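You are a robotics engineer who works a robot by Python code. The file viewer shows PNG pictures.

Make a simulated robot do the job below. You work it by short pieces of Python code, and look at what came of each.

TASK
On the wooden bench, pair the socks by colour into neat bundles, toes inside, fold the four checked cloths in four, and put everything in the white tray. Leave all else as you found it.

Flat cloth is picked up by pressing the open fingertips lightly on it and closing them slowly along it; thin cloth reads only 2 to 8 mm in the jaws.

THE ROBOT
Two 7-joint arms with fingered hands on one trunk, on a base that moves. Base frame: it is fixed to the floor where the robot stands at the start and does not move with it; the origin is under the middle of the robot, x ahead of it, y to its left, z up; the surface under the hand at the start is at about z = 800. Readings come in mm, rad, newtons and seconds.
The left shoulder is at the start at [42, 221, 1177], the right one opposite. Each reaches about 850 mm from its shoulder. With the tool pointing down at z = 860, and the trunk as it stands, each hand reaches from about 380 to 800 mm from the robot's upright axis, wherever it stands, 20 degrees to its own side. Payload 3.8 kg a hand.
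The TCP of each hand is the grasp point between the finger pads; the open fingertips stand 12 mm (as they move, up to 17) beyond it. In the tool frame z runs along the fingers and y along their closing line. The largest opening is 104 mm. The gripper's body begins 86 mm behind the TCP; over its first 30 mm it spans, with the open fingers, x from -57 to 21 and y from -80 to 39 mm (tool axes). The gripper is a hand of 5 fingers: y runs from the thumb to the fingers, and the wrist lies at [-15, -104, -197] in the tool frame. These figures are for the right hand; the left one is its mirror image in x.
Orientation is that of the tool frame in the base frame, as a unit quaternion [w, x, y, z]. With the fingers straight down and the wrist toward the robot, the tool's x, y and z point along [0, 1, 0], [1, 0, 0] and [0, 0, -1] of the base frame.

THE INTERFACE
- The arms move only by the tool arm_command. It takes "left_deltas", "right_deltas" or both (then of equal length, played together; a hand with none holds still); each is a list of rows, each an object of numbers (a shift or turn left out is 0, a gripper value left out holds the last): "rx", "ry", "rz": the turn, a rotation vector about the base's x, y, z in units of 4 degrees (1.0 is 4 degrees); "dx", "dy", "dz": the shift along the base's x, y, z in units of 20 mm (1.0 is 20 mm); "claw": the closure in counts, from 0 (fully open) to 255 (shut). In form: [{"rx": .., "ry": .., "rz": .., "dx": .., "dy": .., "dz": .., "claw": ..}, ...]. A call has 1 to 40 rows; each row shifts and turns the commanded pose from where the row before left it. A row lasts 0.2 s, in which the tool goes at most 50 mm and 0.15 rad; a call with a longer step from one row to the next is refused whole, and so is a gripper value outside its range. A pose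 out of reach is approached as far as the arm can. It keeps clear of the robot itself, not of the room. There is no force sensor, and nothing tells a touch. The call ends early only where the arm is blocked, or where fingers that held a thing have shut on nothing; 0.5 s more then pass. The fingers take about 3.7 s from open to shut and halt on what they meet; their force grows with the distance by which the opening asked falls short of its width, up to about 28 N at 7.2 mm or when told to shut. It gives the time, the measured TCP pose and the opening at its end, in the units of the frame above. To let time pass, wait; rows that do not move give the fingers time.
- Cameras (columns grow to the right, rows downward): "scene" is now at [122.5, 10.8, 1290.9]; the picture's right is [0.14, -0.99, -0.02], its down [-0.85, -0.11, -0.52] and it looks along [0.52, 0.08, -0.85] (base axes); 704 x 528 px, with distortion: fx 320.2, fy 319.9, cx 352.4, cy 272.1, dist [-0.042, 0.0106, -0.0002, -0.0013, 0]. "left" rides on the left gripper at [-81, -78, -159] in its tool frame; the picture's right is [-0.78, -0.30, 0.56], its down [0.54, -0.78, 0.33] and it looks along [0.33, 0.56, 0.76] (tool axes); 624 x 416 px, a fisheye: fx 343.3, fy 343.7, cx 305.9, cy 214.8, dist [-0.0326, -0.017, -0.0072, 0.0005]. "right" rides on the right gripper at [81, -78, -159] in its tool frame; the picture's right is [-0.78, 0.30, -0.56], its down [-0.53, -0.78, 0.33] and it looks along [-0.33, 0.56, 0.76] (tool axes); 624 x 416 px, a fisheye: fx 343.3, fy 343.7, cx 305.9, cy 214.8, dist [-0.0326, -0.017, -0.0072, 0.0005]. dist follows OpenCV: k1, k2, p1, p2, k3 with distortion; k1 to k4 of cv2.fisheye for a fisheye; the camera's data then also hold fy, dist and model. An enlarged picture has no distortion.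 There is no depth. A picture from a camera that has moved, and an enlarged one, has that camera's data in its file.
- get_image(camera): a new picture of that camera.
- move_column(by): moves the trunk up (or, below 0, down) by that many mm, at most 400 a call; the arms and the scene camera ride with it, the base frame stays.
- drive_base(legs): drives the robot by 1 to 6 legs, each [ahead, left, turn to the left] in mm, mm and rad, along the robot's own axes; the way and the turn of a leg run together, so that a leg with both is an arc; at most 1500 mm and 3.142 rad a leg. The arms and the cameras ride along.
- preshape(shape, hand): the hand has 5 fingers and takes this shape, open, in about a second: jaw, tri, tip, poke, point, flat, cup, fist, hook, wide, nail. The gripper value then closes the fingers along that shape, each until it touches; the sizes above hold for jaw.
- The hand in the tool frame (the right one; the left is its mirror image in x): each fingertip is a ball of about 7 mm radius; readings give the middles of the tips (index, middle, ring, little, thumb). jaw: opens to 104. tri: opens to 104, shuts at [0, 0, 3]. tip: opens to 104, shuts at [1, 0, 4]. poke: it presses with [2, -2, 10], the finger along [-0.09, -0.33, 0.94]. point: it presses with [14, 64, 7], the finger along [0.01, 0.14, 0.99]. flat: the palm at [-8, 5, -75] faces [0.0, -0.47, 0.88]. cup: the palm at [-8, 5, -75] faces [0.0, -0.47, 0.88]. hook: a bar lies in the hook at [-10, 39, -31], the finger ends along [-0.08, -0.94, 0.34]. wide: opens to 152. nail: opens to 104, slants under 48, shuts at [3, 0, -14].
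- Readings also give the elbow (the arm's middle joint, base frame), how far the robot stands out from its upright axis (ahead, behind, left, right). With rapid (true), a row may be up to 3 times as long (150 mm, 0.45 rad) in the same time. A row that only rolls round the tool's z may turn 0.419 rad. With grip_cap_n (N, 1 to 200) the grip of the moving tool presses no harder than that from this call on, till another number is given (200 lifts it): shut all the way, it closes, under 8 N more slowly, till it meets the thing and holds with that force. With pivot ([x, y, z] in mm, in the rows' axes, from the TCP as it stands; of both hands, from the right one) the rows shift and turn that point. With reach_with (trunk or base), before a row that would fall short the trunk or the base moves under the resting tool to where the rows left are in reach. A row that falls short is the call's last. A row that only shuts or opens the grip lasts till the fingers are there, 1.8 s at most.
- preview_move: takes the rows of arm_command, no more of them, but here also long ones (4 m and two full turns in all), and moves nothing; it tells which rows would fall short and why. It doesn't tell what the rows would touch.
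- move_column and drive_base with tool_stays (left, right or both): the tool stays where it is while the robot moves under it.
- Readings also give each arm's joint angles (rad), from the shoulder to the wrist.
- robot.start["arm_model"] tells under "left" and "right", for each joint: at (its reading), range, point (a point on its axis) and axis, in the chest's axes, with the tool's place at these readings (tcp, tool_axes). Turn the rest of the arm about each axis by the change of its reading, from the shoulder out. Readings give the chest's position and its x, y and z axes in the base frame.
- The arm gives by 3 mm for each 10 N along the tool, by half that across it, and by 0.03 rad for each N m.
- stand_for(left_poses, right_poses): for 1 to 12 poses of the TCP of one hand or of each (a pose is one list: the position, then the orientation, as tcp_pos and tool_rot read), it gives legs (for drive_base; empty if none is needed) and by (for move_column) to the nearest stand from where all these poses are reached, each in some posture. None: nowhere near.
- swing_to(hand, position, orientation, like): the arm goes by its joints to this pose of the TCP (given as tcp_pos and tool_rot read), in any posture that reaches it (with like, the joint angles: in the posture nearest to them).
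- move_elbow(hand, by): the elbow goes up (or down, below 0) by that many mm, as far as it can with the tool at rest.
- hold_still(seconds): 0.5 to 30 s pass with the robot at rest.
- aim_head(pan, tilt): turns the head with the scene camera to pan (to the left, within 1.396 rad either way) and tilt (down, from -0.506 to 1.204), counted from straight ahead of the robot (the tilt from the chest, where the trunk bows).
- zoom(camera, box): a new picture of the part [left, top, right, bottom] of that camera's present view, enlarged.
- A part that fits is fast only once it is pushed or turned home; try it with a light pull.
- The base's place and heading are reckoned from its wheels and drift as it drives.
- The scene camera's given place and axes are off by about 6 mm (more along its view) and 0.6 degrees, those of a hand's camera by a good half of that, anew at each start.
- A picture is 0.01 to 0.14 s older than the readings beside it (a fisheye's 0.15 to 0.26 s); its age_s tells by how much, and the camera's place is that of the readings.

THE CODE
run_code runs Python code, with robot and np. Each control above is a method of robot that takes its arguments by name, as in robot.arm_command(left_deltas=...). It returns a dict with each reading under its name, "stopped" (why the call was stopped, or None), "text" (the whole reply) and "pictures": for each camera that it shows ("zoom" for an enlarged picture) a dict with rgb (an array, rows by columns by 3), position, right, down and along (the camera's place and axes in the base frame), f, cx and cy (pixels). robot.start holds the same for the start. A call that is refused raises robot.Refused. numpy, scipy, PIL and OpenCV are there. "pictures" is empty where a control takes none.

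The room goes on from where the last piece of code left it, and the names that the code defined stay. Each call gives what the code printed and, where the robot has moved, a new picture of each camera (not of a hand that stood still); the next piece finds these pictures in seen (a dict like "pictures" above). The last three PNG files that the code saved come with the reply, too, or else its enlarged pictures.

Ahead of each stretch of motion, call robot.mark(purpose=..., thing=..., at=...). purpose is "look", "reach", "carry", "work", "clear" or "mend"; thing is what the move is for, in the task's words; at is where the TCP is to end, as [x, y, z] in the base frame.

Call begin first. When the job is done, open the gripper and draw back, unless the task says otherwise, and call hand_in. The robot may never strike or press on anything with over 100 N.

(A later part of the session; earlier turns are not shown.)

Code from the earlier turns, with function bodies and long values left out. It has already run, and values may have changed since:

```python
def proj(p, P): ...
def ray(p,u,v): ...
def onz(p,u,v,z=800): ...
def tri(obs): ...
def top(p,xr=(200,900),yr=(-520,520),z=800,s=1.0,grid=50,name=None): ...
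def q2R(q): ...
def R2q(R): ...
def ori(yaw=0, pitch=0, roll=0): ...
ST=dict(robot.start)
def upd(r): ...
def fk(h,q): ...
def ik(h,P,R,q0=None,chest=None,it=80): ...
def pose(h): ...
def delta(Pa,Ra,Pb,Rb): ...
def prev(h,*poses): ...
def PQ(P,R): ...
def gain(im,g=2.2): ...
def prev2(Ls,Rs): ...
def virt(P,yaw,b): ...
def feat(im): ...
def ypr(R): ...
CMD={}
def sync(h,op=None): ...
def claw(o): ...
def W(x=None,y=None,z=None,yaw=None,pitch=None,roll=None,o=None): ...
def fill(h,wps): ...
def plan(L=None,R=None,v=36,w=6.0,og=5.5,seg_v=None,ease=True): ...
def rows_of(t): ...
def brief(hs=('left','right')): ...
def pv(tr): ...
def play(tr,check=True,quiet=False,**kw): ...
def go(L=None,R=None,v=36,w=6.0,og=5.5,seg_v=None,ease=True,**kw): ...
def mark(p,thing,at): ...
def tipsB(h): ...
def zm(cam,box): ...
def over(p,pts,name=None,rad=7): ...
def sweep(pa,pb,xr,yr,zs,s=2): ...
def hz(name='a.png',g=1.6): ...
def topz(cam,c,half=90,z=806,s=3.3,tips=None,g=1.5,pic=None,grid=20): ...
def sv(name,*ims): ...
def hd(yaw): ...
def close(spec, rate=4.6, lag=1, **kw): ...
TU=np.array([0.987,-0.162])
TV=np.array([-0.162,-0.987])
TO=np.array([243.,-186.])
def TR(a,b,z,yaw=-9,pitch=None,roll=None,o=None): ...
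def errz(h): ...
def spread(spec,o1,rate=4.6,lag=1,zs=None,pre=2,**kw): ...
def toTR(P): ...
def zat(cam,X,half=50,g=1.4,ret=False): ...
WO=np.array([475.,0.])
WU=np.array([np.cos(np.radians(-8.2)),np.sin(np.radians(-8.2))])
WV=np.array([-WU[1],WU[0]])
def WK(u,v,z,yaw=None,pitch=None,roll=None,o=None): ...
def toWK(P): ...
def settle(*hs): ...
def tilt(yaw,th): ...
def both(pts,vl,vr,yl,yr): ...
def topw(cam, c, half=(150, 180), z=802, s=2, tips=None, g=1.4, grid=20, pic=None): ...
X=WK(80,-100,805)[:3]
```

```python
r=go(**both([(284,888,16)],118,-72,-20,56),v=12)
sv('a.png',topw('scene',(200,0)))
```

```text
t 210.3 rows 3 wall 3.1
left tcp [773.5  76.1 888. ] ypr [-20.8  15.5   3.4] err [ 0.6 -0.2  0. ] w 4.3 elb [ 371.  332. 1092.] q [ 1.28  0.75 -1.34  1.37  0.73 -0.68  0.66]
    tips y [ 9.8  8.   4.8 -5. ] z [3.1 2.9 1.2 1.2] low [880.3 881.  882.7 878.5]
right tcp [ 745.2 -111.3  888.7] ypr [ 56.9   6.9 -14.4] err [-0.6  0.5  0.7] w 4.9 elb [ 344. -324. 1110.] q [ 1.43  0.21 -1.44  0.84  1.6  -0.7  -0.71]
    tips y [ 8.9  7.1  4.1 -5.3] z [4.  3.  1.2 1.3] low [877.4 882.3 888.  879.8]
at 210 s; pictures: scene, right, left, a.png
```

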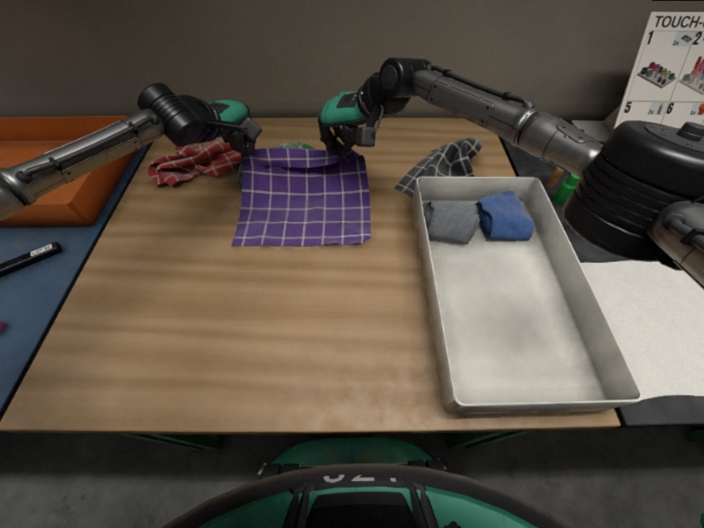

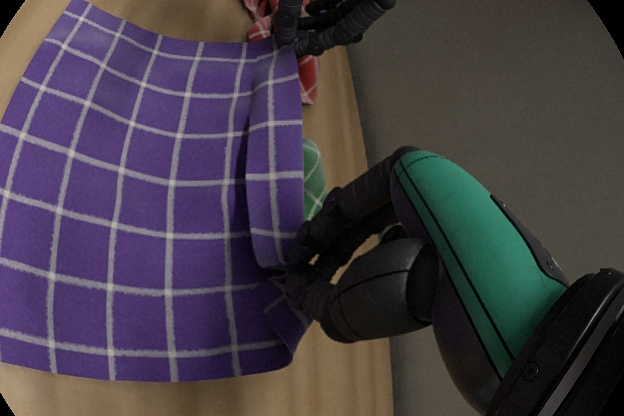

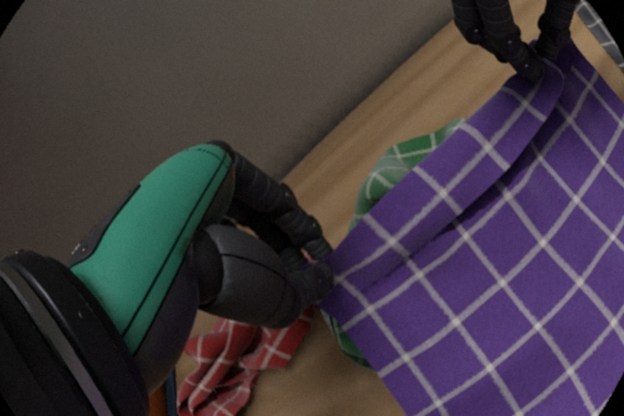

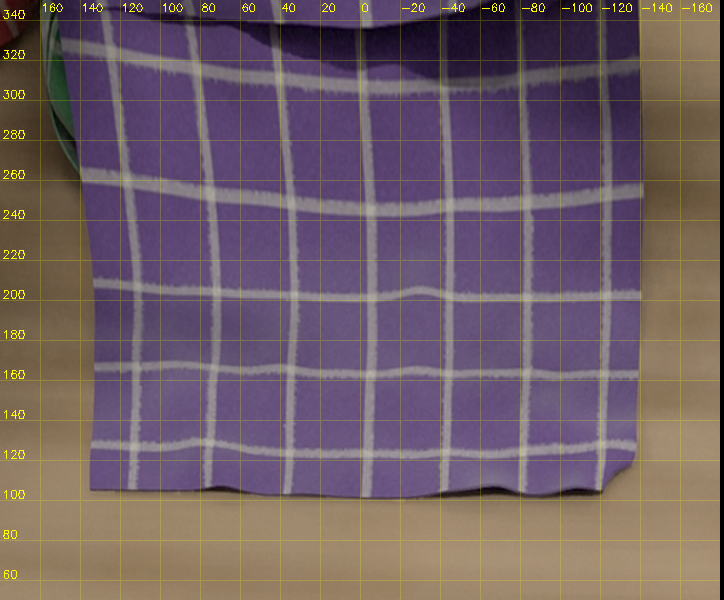

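```python
tr=plan(**both([(245,898,4),(196,880,-10),(154,843,-20)],118,-72,-20,58),v=20)
r=play(tr)
sv('a.png',topw('scene',(170,0),half=(110,170),z=803),zat('scene',WK(150,0,820)[:3],62))
```

```text
t 212.6 rows 9 wall 7.6
left tcp [644.3  94.9 842.6] ypr [-20.6 -19.5  -4.2] err [ 0.   0.1 -0.4] w 4.3 elb [ 370.  340. 1102.] q [ 1.32  0.78 -1.38  1.42  1.26 -1.17  0.47]
    tips y [ 9.8  8.   4.8 -5.2] z [3.1 2.9 1.2 2.1] low [829.8 829.5 831.  835.4]
right tcp [616.5 -92.6 843.4] ypr [59.2 -8.1 18.4] err [-0.7  0.6  0.4] w 4.9 elb [ 341. -320. 1093.] q [ 1.37  0.2  -1.41  0.82  1.83 -1.17 -0.58]
    tips y [ 8.9  7.1  4.1 -5.3] z [4.  3.  1.2 1.3] low [833.3 829.2 826.  835.9]
at 213 s; pictures: scene, right, left, a.png
```

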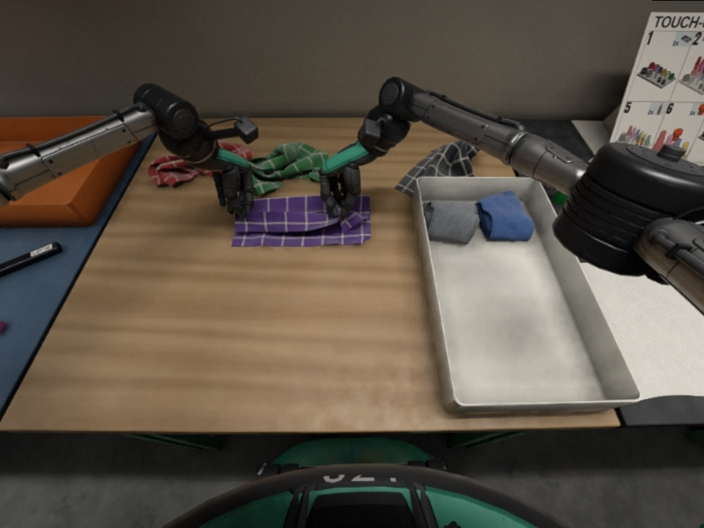

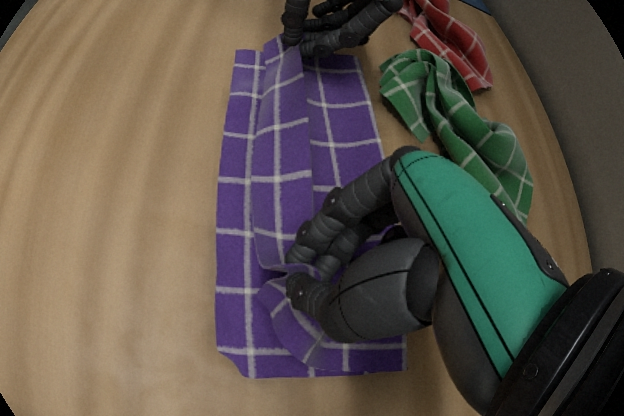

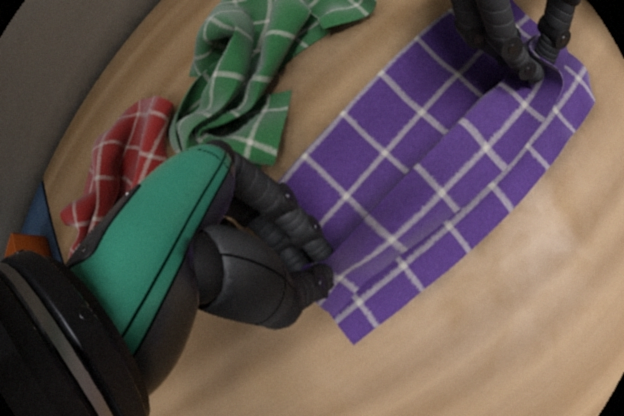

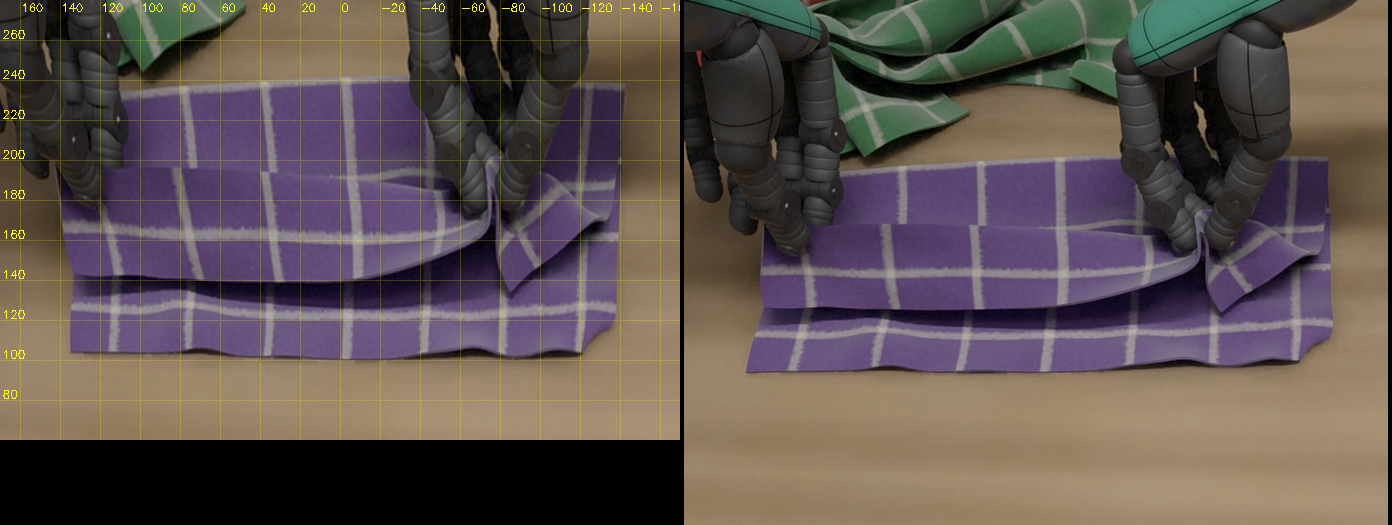

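```python
r=go(L=[WK(148,118,826,*tilt(-18,-10)),WK(149,118,809.5,-16,2.5,0)],R=[WK(148,-72,828,*tilt(57,-10)),WK(149,-72,812,56,2.5,0)],seg_v=[12,9],w=4)
def spread(spec,rate=4.6,lag=2,**kw):
    # spec {hand:(k,o1)}
    n=int(np.ceil((max(o for k,o in spec.values())-8)/rate)); tr={}
    for h,(k,o1) in spec.items():
        c=CMD[h].copy(); rowsl=[c.copy()]
        for i in range(1,n+lag+1):
            d=c.copy(); d[6]=12+(o1-12)*min(1,i/n); f=np.clip((i-lag)/n,0,1)
            d[:3]=c[:3]-hd(c[3])*k*0.5*(o1-4)*f; rowsl.append(d)
        tr[h]=np.array(rowsl)
    return play(tr,**kw)
r=spread({'left':(1,36),'right':(1,48)},lag=1)
sv('a.png',topw('scene',(170,0),half=(110,170),z=803),zat('scene',WK(150,0,820)[:3],62))
```

```text
t 214.6 rows 7 wall 8.0
left tcp [639.   94.8 810.1] ypr [-15.9   2.5   0. ] err [-0.3 -0.7  0.6] w 4.3 elb [ 330.  383. 1086.] q [ 1.17  0.96 -1.44  1.75  0.67 -0.86  0.95]
    tips y [ 9.8  8.   4.8 -5.2] z [3.1 2.9 1.2 2.1] low [800.4 800.5 802.1 800.8]
right tcp [611.9 -91.8 814.5] ypr [55.8  3.  -0.1] err [-0.3  0.7  2.5] w 5.1 elb [ 307. -392. 1080.] q [ 1.32  0.47 -1.54  1.34  1.5  -0.7  -0.34]
    tips y [ 9.4  7.1  4.1 -5.3] z [3.5 3.  1.2 1.3] low [804.5 804.9 806.6 805.9]
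t 217.7 rows 10 wall 13.4
left tcp [624.8  98.3 812.2] ypr [-15.9   2.3  -0.2] err [ 0.9 -1.7  2.7] w 37.0 elb [ 322.  392. 1089.] q [ 1.15  1.   -1.43  1.82  0.65 -0.87  0.97]
    tips y [ 24.5  24.9  25.8 -26.9] z [ 3.7  3.9 -0.2  3.1] low [802.5 802.3 806.4 801. ]
right tcp [ 599.8 -108.8  816. ] ypr [55.8  2.8  0. ] err [-0.1  2.   4. ] w 48.9 elb [ 296. -410. 1082.] q [ 1.31  0.54 -1.53  1.41  1.5  -0.7  -0.34]
    tips y [ 31.6  30.9  31.1 -32.5] z [4.3 3.3 0.7 2.7] low [806.2 807.2 809.8 804.7]
at 218 s; pictures: scene, right, left, a.png
```

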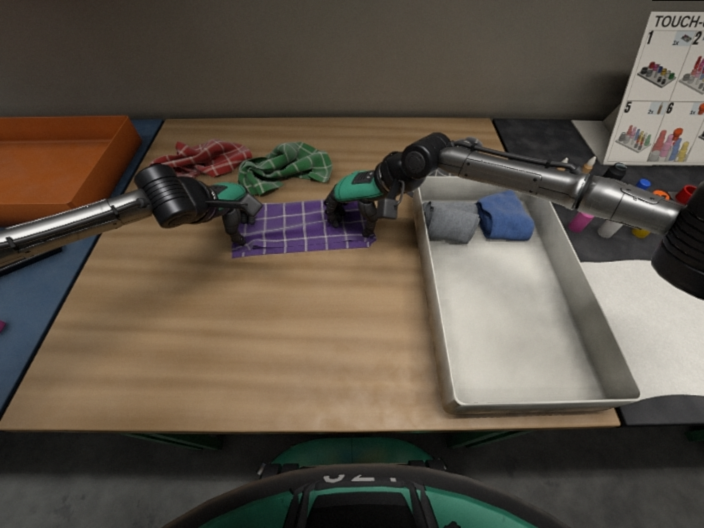

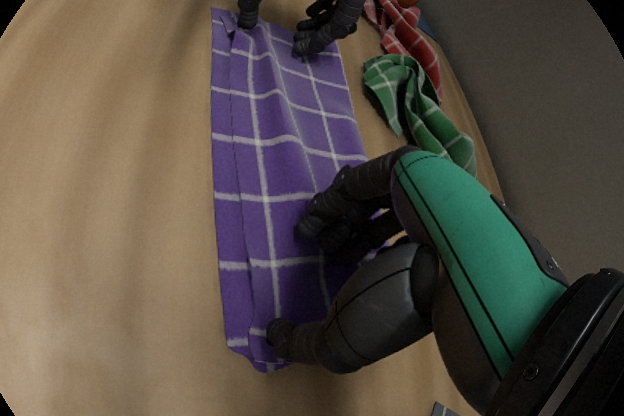

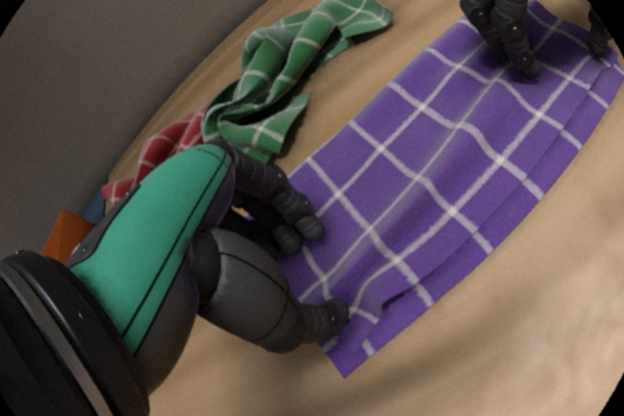

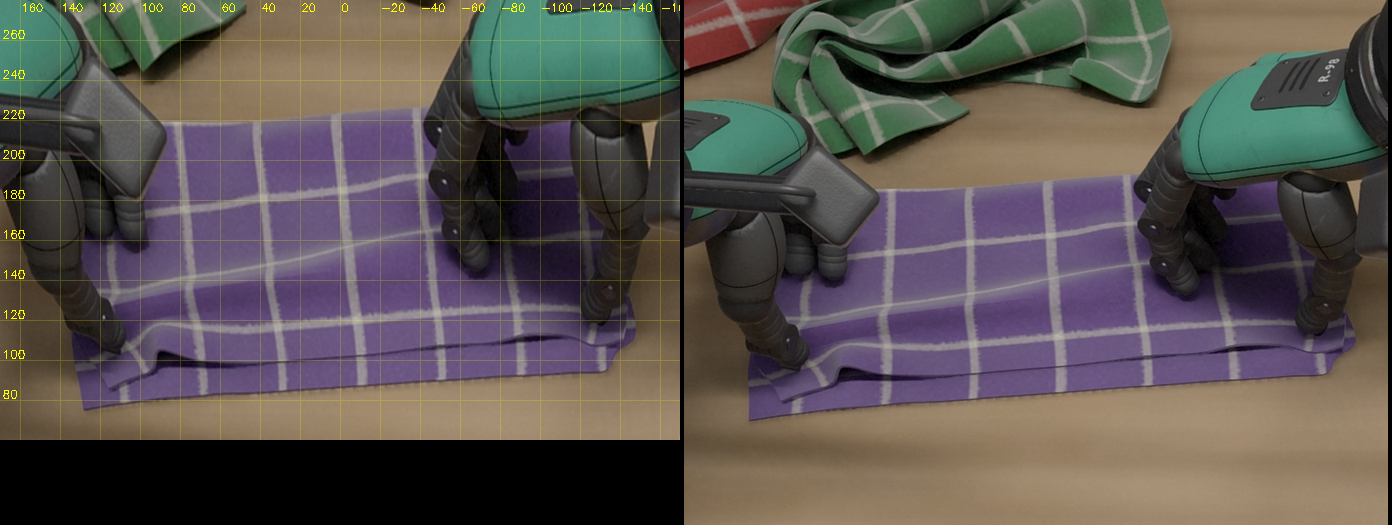

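```python
mark('reach','purple cloth, middle line',WK(160,-3,812))
r=go(L=[WK(133,121,845,-16,2.5,0,38),WK(110,200,900,-20),WK(90,280,925,-25,3,0,44)],R=[WK(140,-90,848,58,2.5,0,52),WK(150,-45,872,72,2.5,0,60),WK(156,-6,866,84,2.5,0,64)],seg_v=[18,32,32])
sv('a.png',topw('right',(160,0),half=(110,170),z=806,tips=tipsB('right')),topw('scene',(160,0),half=(110,170),z=803))
```

```text
t 219.9 rows 9 wall 4.3
left tcp [604.7 264.3 925. ] ypr [-25.    3.1  -0.1] err [ 0.7 -0.   0. ] w 42.7 elb [ 214.  469. 1167.] q [ 1.27  1.52 -1.32  1.92  1.39 -0.73  0.16]
    tips y [ 29.3  28.9  30.3 -29.7] z [ 3.8  4.1 -0.5  2.9] low [915.8 915.4 920.1 913.5]
right tcp [628.2 -28.2 866.6] ypr [84.   2.6  0.1] err [-0.3 -0.   0.6] w 63.7 elb [ 345. -300. 1092.] q [ 1.36  0.13 -1.36  0.88  1.81 -1.09 -1.04]
    tips y [ 39.8  39.   38.8 -39.5] z [4.  4.2 0.8 3.6] low [857.4 857.2 860.5 854.2]
at 220 s; pictures: scene, right, left, a.png
```

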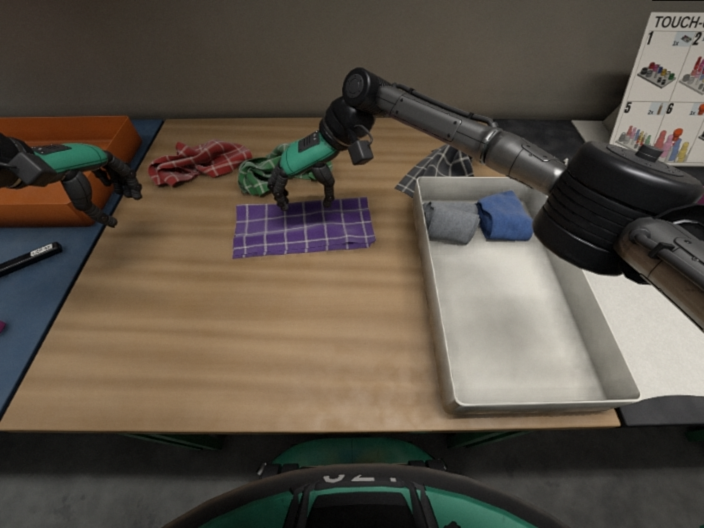

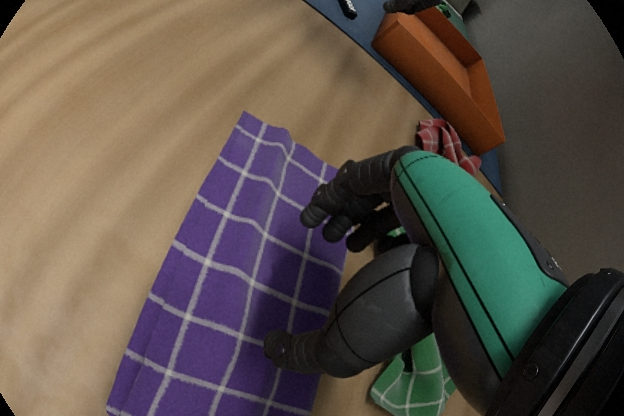

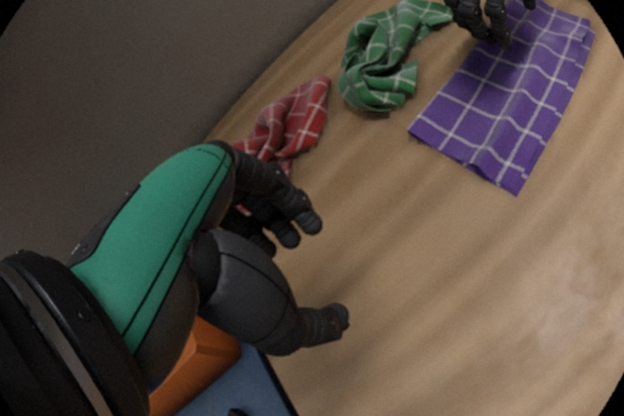

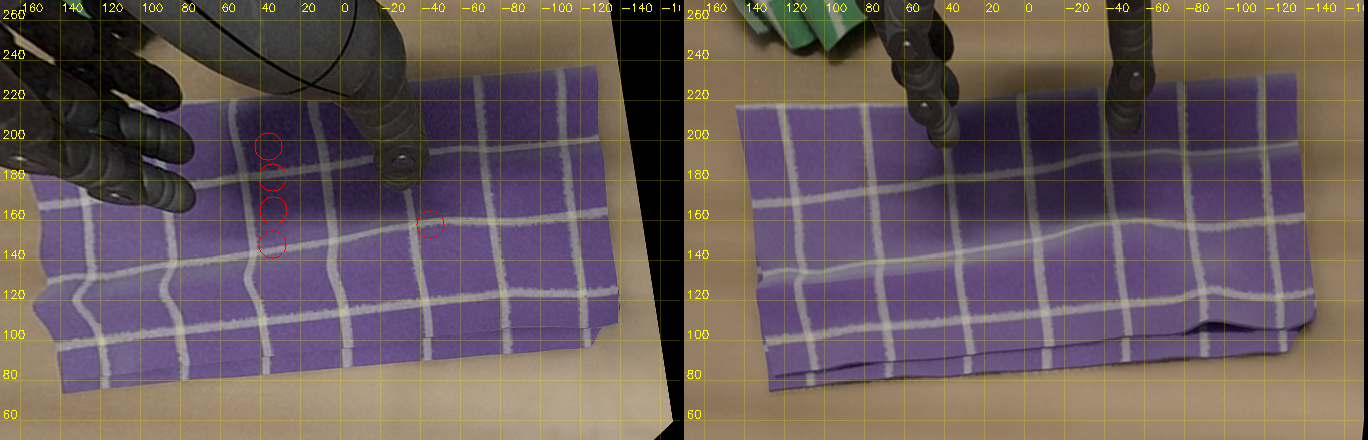

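```python
r=go(R=[WK(152,10,828,87,1.6,0,64),W(z=812.5)],seg_v=[22,8])
r=go(R=[W(pitch=3.5,o=0)],og=4.5,ease=False,grip_cap_n=9)
sv('a.png',topw('scene',(160,0),half=(110,170),z=803),gain(zm('right',[130,100,420,400])['rgb'],1.4))
```

```text
t 221.2 rows 5 wall 2.7
right tcp [626.9 -11.2 814.2] ypr [86.8  1.7 -0.2] err [0.  0.6 1.7] w 63.7 elb [ 343. -259. 1074.] q [ 1.3  -0.   -1.35  0.67  1.79 -1.08 -1.21]
    tips y [ 39.8  39.   38.8 -39.5] z [4.  4.2 0.8 3.6] low [804.4 804.2 807.7 802.4]
t 224.7 rows 15 wall 13.7
right tcp [627.  -11.2 812.8] ypr [86.8  3.7 -0.4] err [0.1 0.6 0.3] w 8.9 elb [ 343. -264. 1074.] q [ 1.3   0.01 -1.38  0.68  1.87 -1.06 -1.24]
    tips y [ 8.3  7.   7.7 -3.3] z [ 2.2  2.7 -0.1 -0.9] low [804.1 803.6 806.6 806.5]
at 225 s; pictures: scene, right, a.png
```

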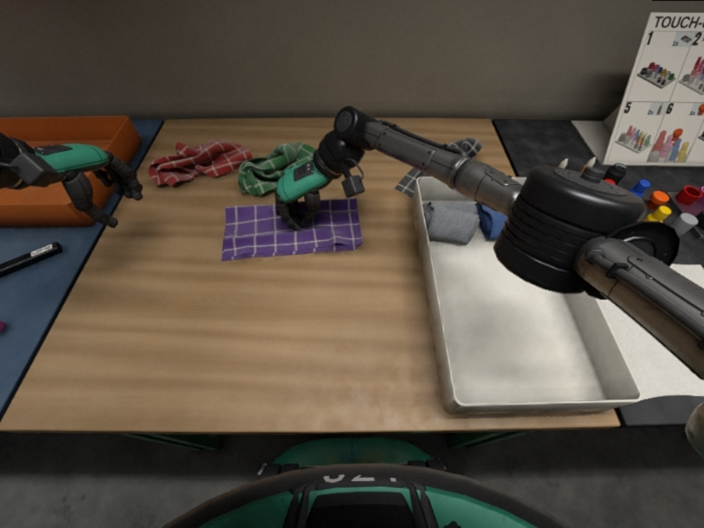

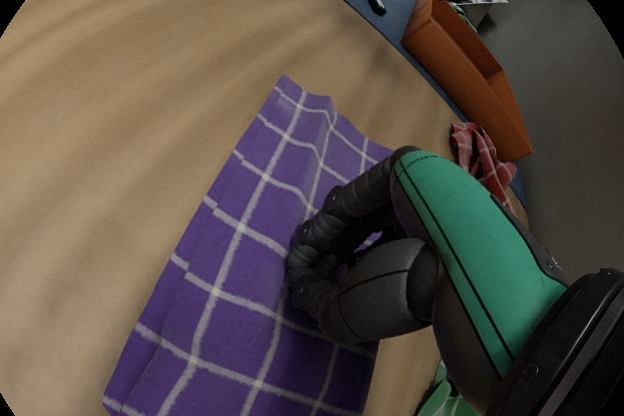

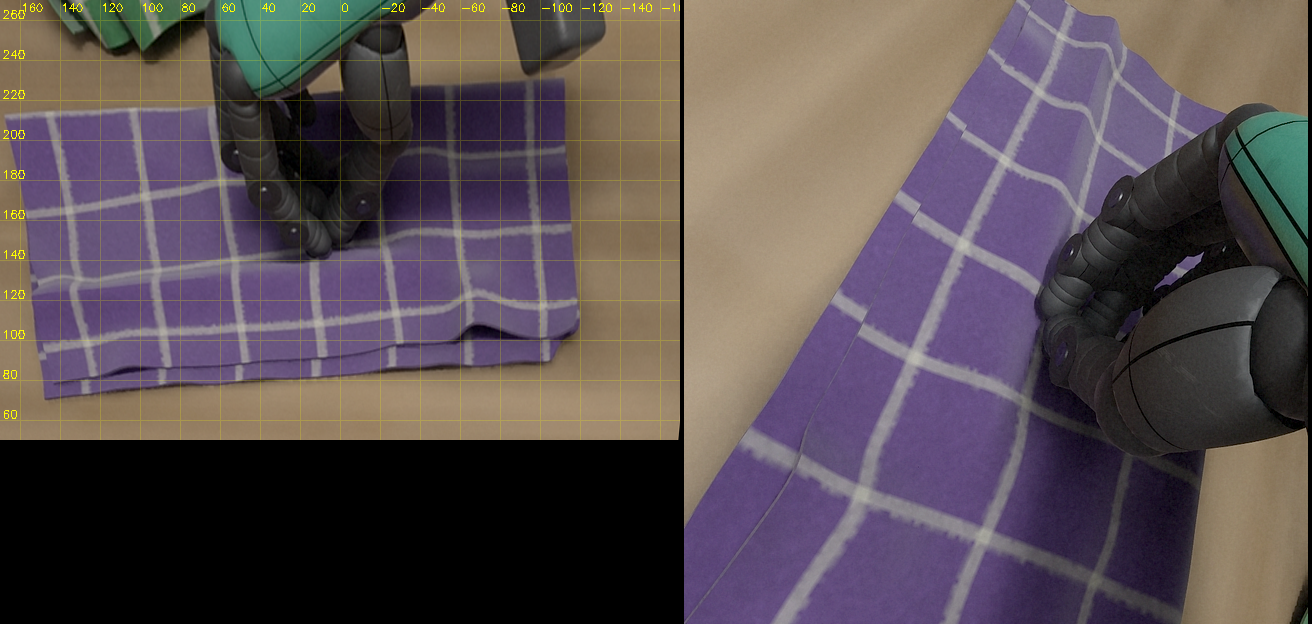

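```python
def lows(h): return tipsB(h)[:,2]-7
def level_press(h,want=3.8,bias=0.3,verbose=True):
    lw=lows(h); ft=np.array(ST[h+'_fingertips']); span=ft[:2,1].mean()-ft[4,1]
    dp=np.degrees((lw[4]-min(lw[0],lw[1])+bias)/span); dz=errz(h)-want
    if verbose: print('level: dp',round(dp,2),'dz',round(dz,1))
    return dp,dz
mark('mend','purple cloth, middle line',WK(150,28,811))
r=go(R=[W(z=824,o=14),WK(149,28,826,87,0.6,0,64),W(z=810)],seg_v=[10,20,8])
print(level_press('right'))
sv('a.png',topw('right',(160,20),half=(110,170),z=804,tips=tipsB('right')))
```

```text
t 228.5 rows 15 wall 7.1
right tcp [626.2   7.3 813.2] ypr [87.1  0.7 -0.2] err [-0.3  0.8  3.2] w 64.3 elb [ 345. -238. 1080.] q [ 1.32 -0.08 -1.39  0.59  1.82 -1.07 -1.21]
    tips y [ 39.   38.5  38.8 -40.8] z [ 4.3  4.  -0.3  2.6] low [802.4 802.7 807.1 803.1]
level: dp 0.76 dz -0.6
(np.float64(0.7600512035078193), np.float64(-0.5999999999999543))
at 229 s; pictures: scene, right, a.png
```

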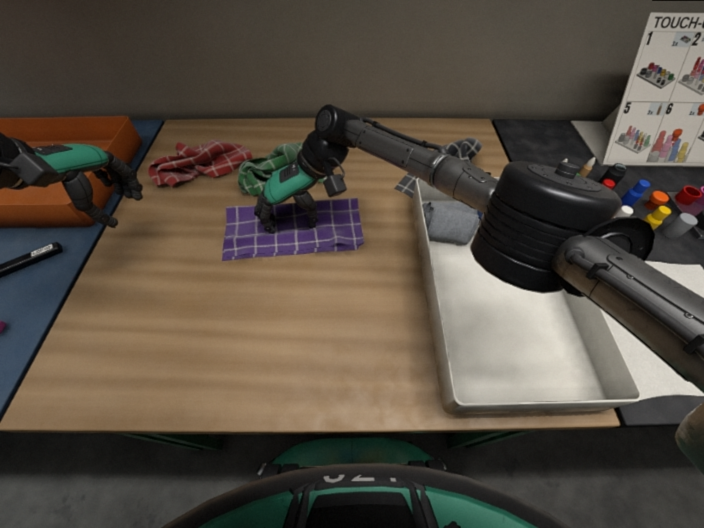

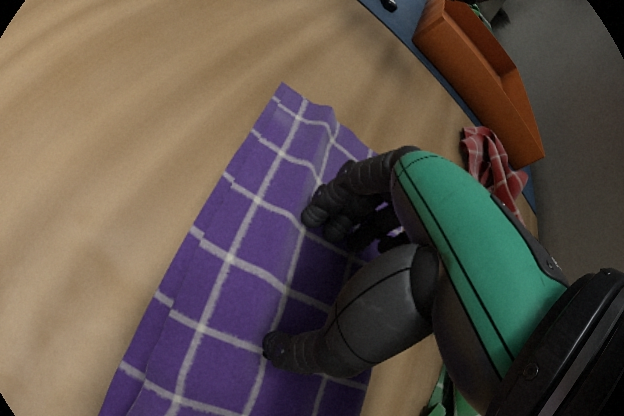

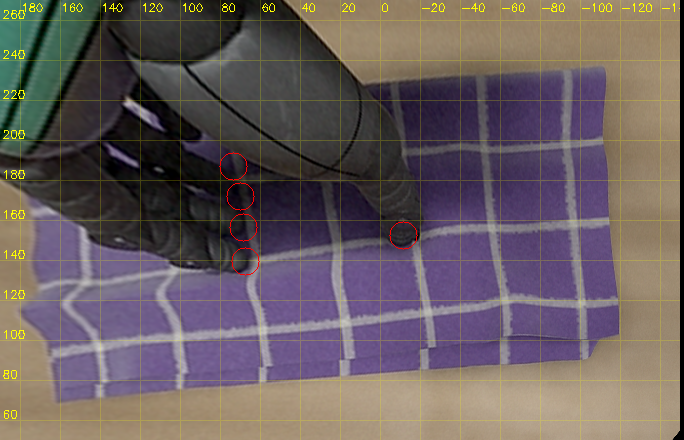

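```python
r=go(R=[W(z=809,pitch=1.1,o=60),W(z=809,pitch=1.3,o=44)],og=4,ease=False,grip_cap_n=12)
sv('a.png',topw('scene',(160,20),half=(110,170),z=803),gain(zm('right',[130,100,420,400])['rgb'],1.4))
```

```text
t 230.0 rows 5 wall 6.2
right tcp [626.3   8.4 812.3] ypr [87.1  1.4 -0.3] err [-0.2  1.9  3.3] w 34.6 elb [ 344. -239. 1079.] q [ 1.31 -0.07 -1.39  0.6   1.83 -1.07 -1.22]
    tips y [ 23.4  23.8  20.1 -19.3] z [ 3.4  3.7 -0.1  1. ] low [802.4 802.2 806.  803.8]
at 230 s; pictures: scene, right, a.png
```

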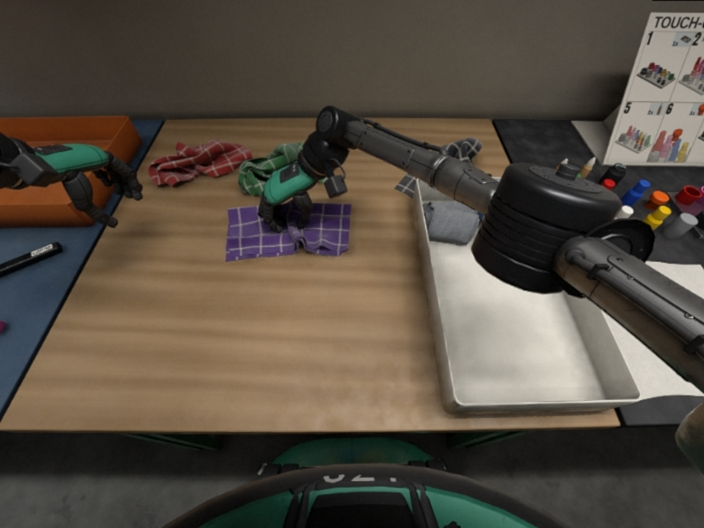

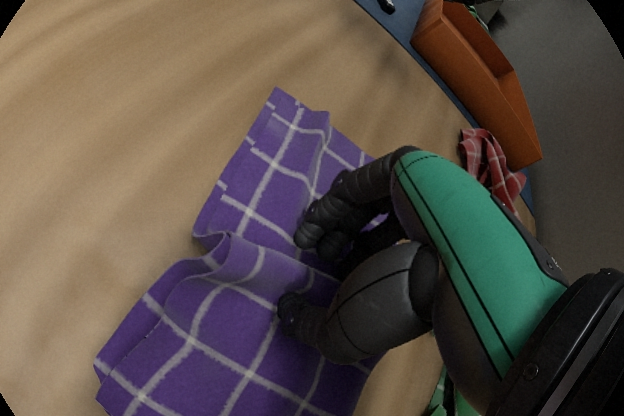

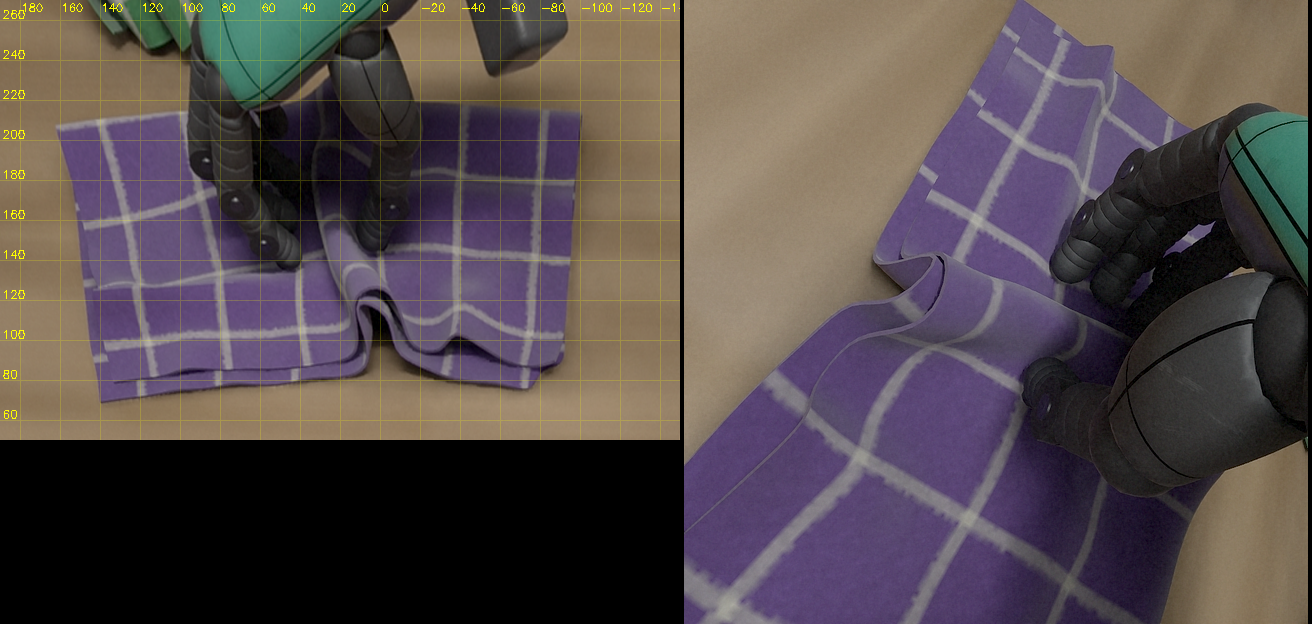

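```python
r=go(R=[W(pitch=3.2,o=34),W(pitch=4,o=0)],og=5,ease=False,grip_cap_n=12)
mark('work','purple cloth, second fold',(560,-170,1010))
r=go(R=[W(625,6,850,85,3),W(610,-15,930,70,3),W(580,-95,1000,38,3)],seg_v=[16,24,28])
sv('a.png',zat('scene',(580,-95,930),75),gain(zm('right',[130,150,420,416])['rgb'],1.4))
sv('b.png',zat('left',(580,-95,930),80))
```

```text
t 232.5 rows 9 wall 8.8
right tcp [626.8   7.5 811.4] ypr [86.8  4.2 -0.2] err [0.3 1.  2.4] w 14.6 elb [ 343. -246. 1074.] q [ 1.29 -0.05 -1.36  0.61  1.85 -1.06 -1.25]
    tips y [11.7 14.5 11.1 -5.1] z [2.8 3.1 0.1 0.1] low [802.5 802.4 805.2 803.9]
t 235.6 rows 13 wall 12.8
right tcp [ 579.6  -94.5 1000.4] ypr [38.2  3.2  0. ] err [-0.4  0.5  0.4] w 11.1 elb [ 295. -437. 1191.] q [ 1.74  0.65 -1.6   1.78  1.35 -0.91  0.42]
    tips y [11.7 12.5  7.6 -3.1] z [ 2.8  2.4 -0.1  0.3] low [991.3 991.7 993.9 992.9]
at 237 s; pictures: scene, right, a.png, b.png
```

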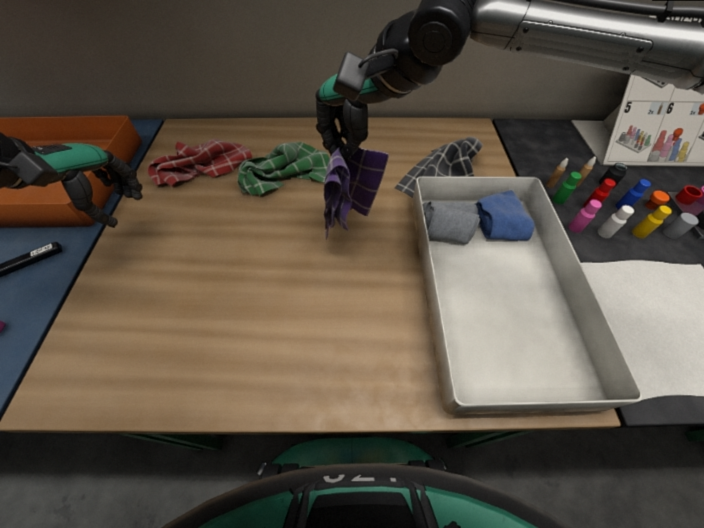

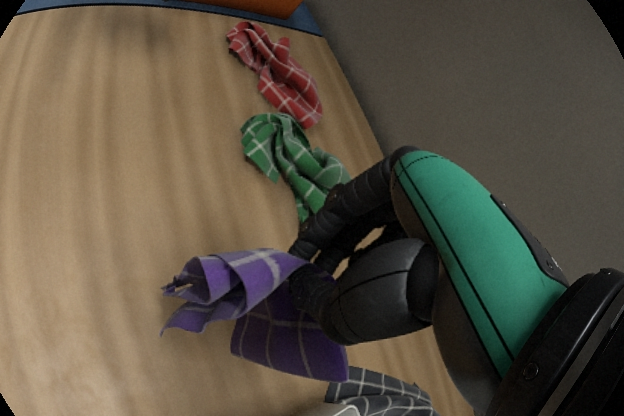

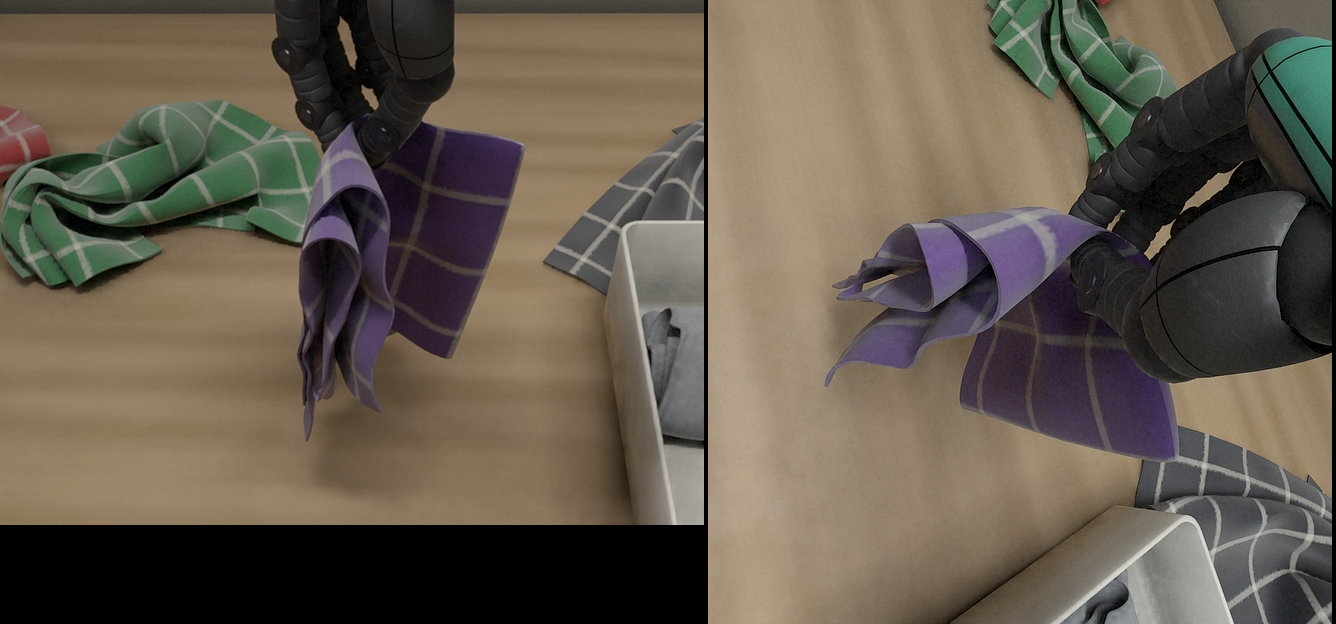

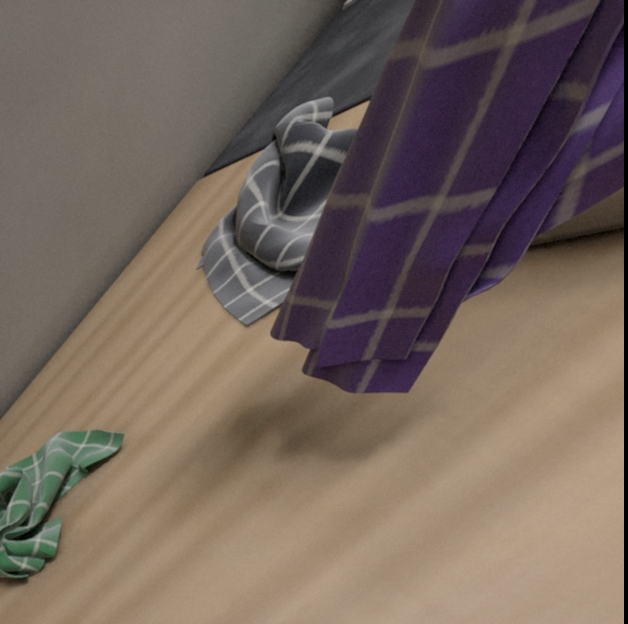

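```python
mark('carry','purple cloth',TR(262,120,824))
tr=plan(R=[TR(250,10,1022,10,-8,0),TR(120,112,1015,-9,-22,0),TR(92,120,965,-9,-24),TR(112,120,930,-9,-24),TR(190,120,880,-9,-20),TR(250,120,840,-9,-14)],seg_v=[28,28,20,16,20,18])
print(pv(tr))
```

```text
right hand would fall short: row 15, 16 (row 15: joint 4 at its end (1 is at the shoulder); short by 9.0 mm and 0.0 rad; another posture of the arm reaches the last pose; with reach_with the robot looks for a place from which the rows are in reach)
at 237 s; pictures: scene
```

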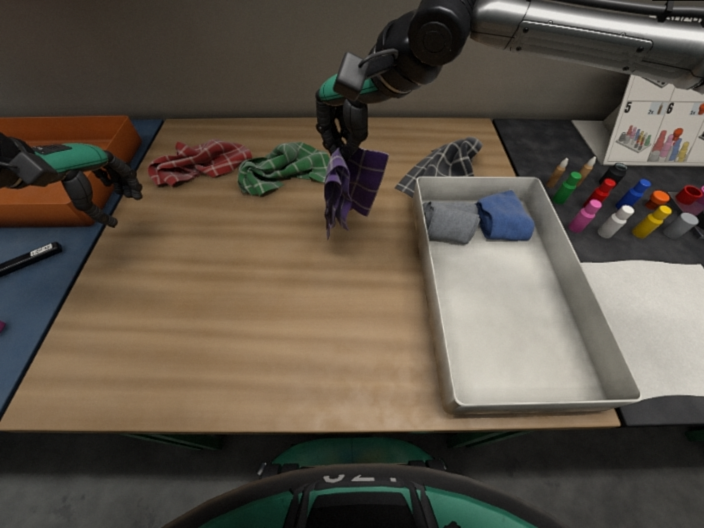

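```python
tr=plan(R=[TR(255,10,1022,10,-10,0),TR(135,112,1015,-9,-26,0),TR(104,120,965,-9,-31),TR(120,120,930,-9,-30),TR(192,120,882,-9,-22),TR(250,120,842,-9,-14)],seg_v=[28,28,20,16,20,18])
r=play(tr)
def topt(cam,c=(170,125),half=(160,140),z=810,s=2,tips=None,g=1.2):
    global WO,WU,WV
    sv_=(WO,WU,WV); WO,WU,WV=TO,TU,-TV
    try: return topw(cam,(c[0],-c[1]),half,z,s,tips,g)
    finally: WO,WU,WV=sv_
sv('a.png',topt('scene'),gain(zm('right',[100,120,420,416])['rgb'],1.2))
```

```text
t 242.8 rows 27 wall 20.8
right tcp [ 470.5 -344.5  842.8] ypr [ -8.9 -14.   -0.3] err [0.2 0.4 0.8] w 10.8 elb [ 157. -530. 1159.] q [ 1.6   1.22 -1.84  2.03  1.04 -1.04  1.  ]
    tips y [11.7 12.5  7.6 -3.1] z [ 3.7  2.4 -0.1  0.3] low [829.4 830.5 834.2 836.3]
at 243 s; pictures: scene, right, a.png
```

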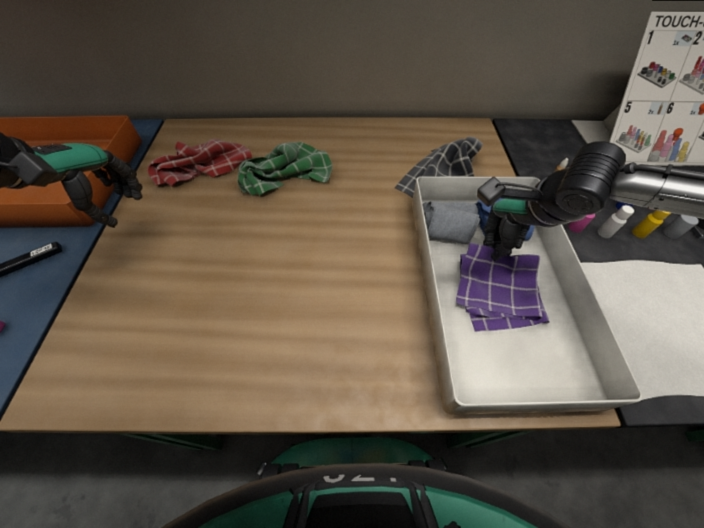

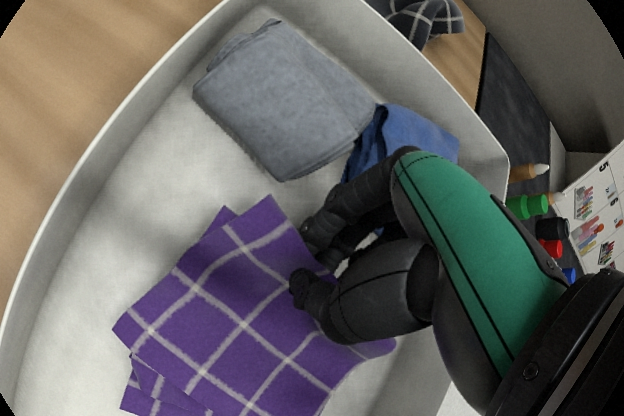

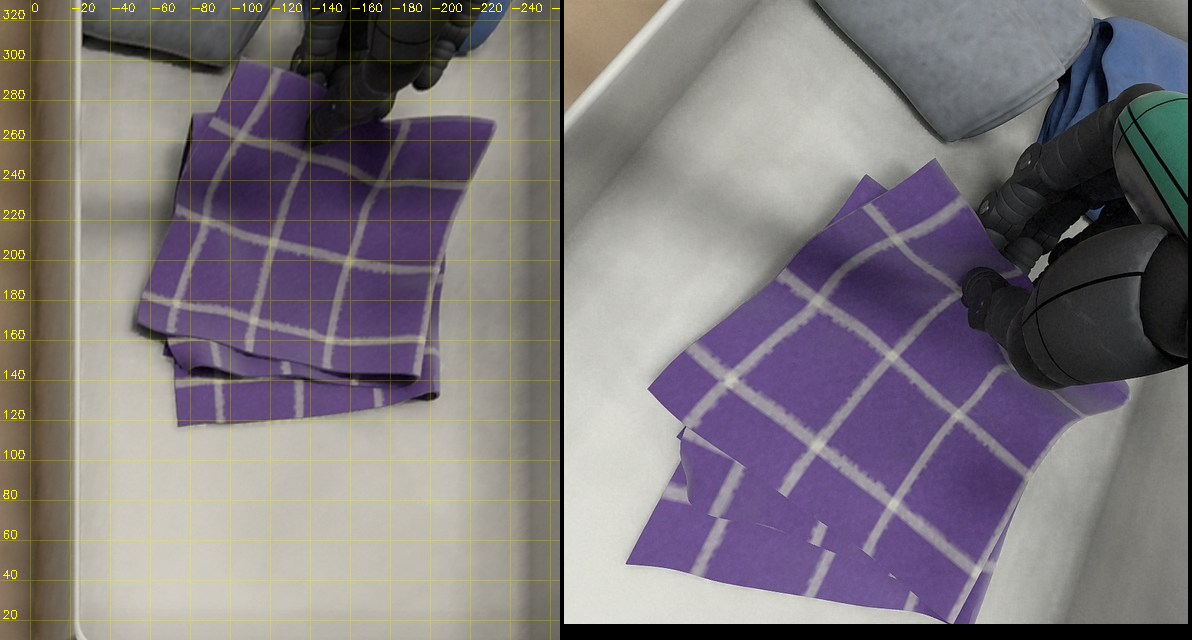

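```python
mark('mend','purple cloth, align its corners',TR(250,125,826))
r=go(R=[TR(200,124,884,-7,-20),TR(155,128,920,-3,-26),TR(138,130,926,0,-28)],v=18)
sv('a.png',zat('scene',TR(130,125,850)[:3],75,g=1.2),gain(zm('right',[100,150,420,416])['rgb'],1.2))
sv('b.png',zat('left',TR(130,125,880)[:3],80))
```

```text
t 245.0 rows 9 wall 8.5
right tcp [ 357.9 -336.1  926.6] ypr [ -0.3 -27.7  -0.1] err [-0.2  0.6  0.6] w 10.8 elb [  91. -543. 1176.] q [ 1.72  1.45 -1.7   2.31  1.4  -1.38  0.74]
    tips y [11.7 12.5  7.6 -3.1] z [ 3.7  2.4 -0.1  0.3] low [910.9 911.7 916.2 920.8]
at 246 s; pictures: scene, right, a.png, b.png
```

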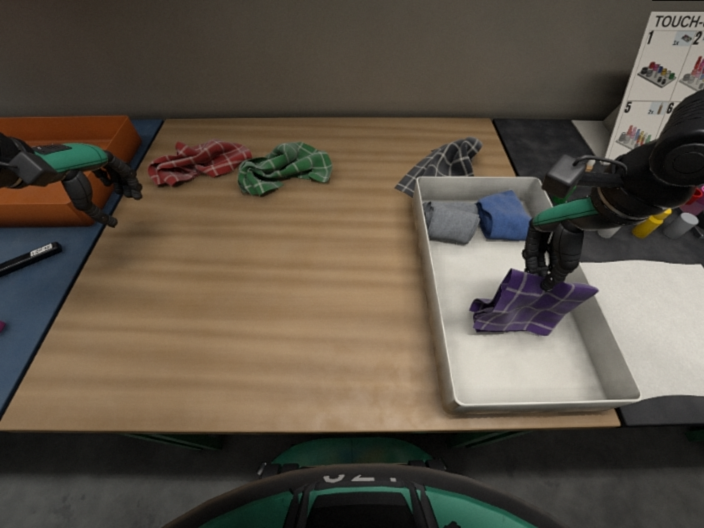

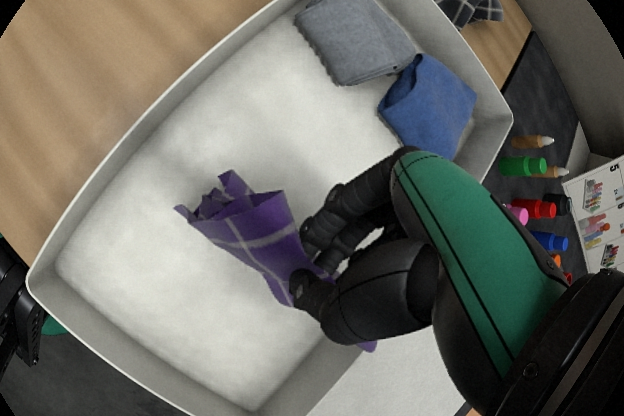

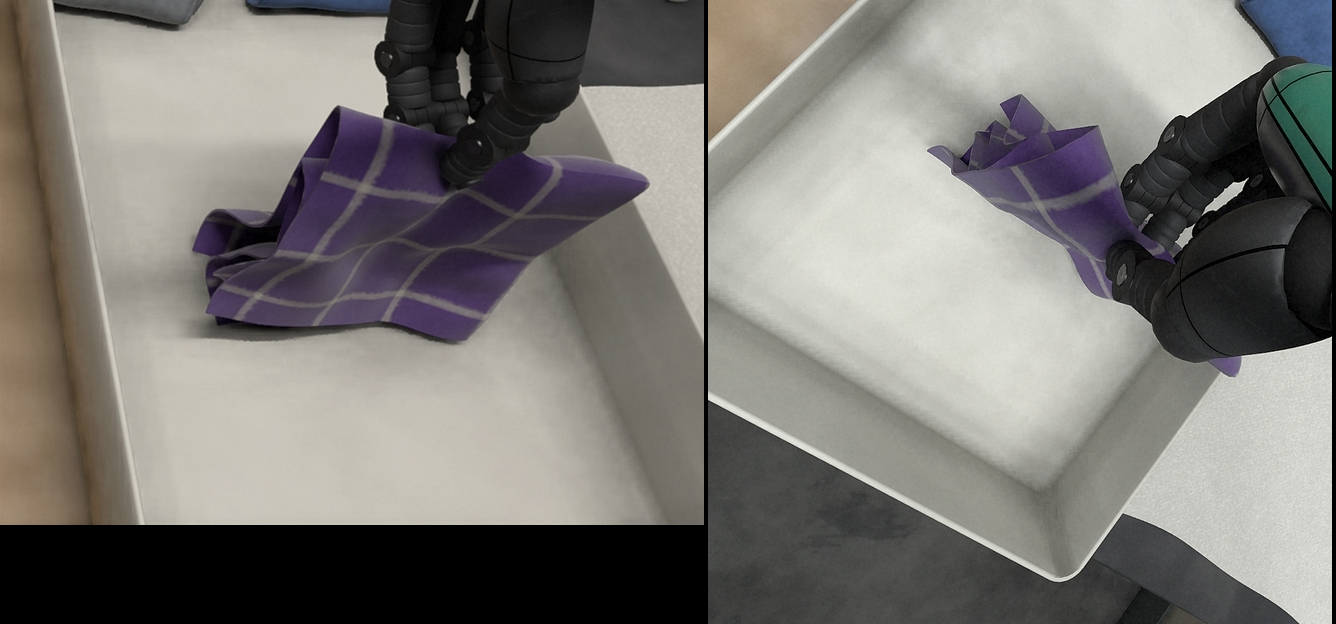

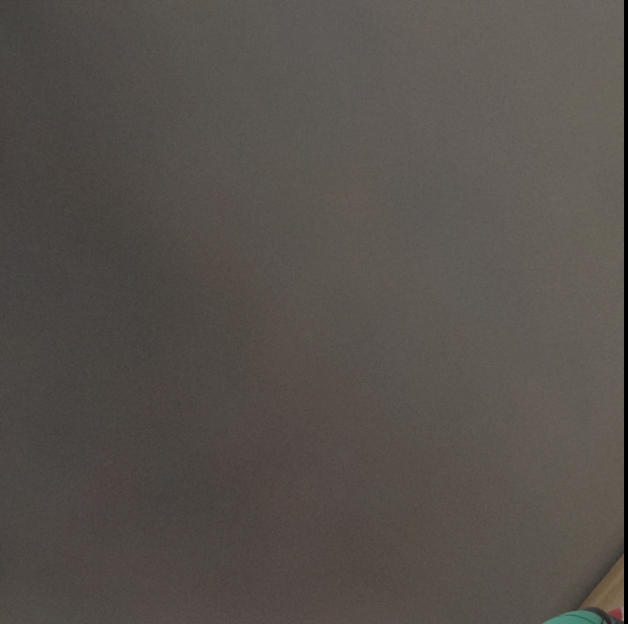

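```python
r=go(R=[TR(141,130,912,0,-27),TR(176,129,880,-1,-22),TR(236,127,836,-3,-14)],v=14)
sv('a.png',topt('scene'),gain(zm('right',[100,120,420,416])['rgb'],1.2))
```

```text
t 248.5 rows 11 wall 9.3
right tcp [ 455.  -348.9  836.7] ypr [ -3.  -13.9   0. ] err [-0.4  0.7  0.7] w 10.8 elb [ 141. -534. 1159.] q [ 1.58  1.27 -1.84  2.06  1.04 -0.98  0.88]
    tips y [11.7 12.5  7.6 -3.1] z [ 3.7  2.4 -0.1  0.3] low [823.3 824.4 828.  830.2]
at 248 s; pictures: scene, right, a.png
```

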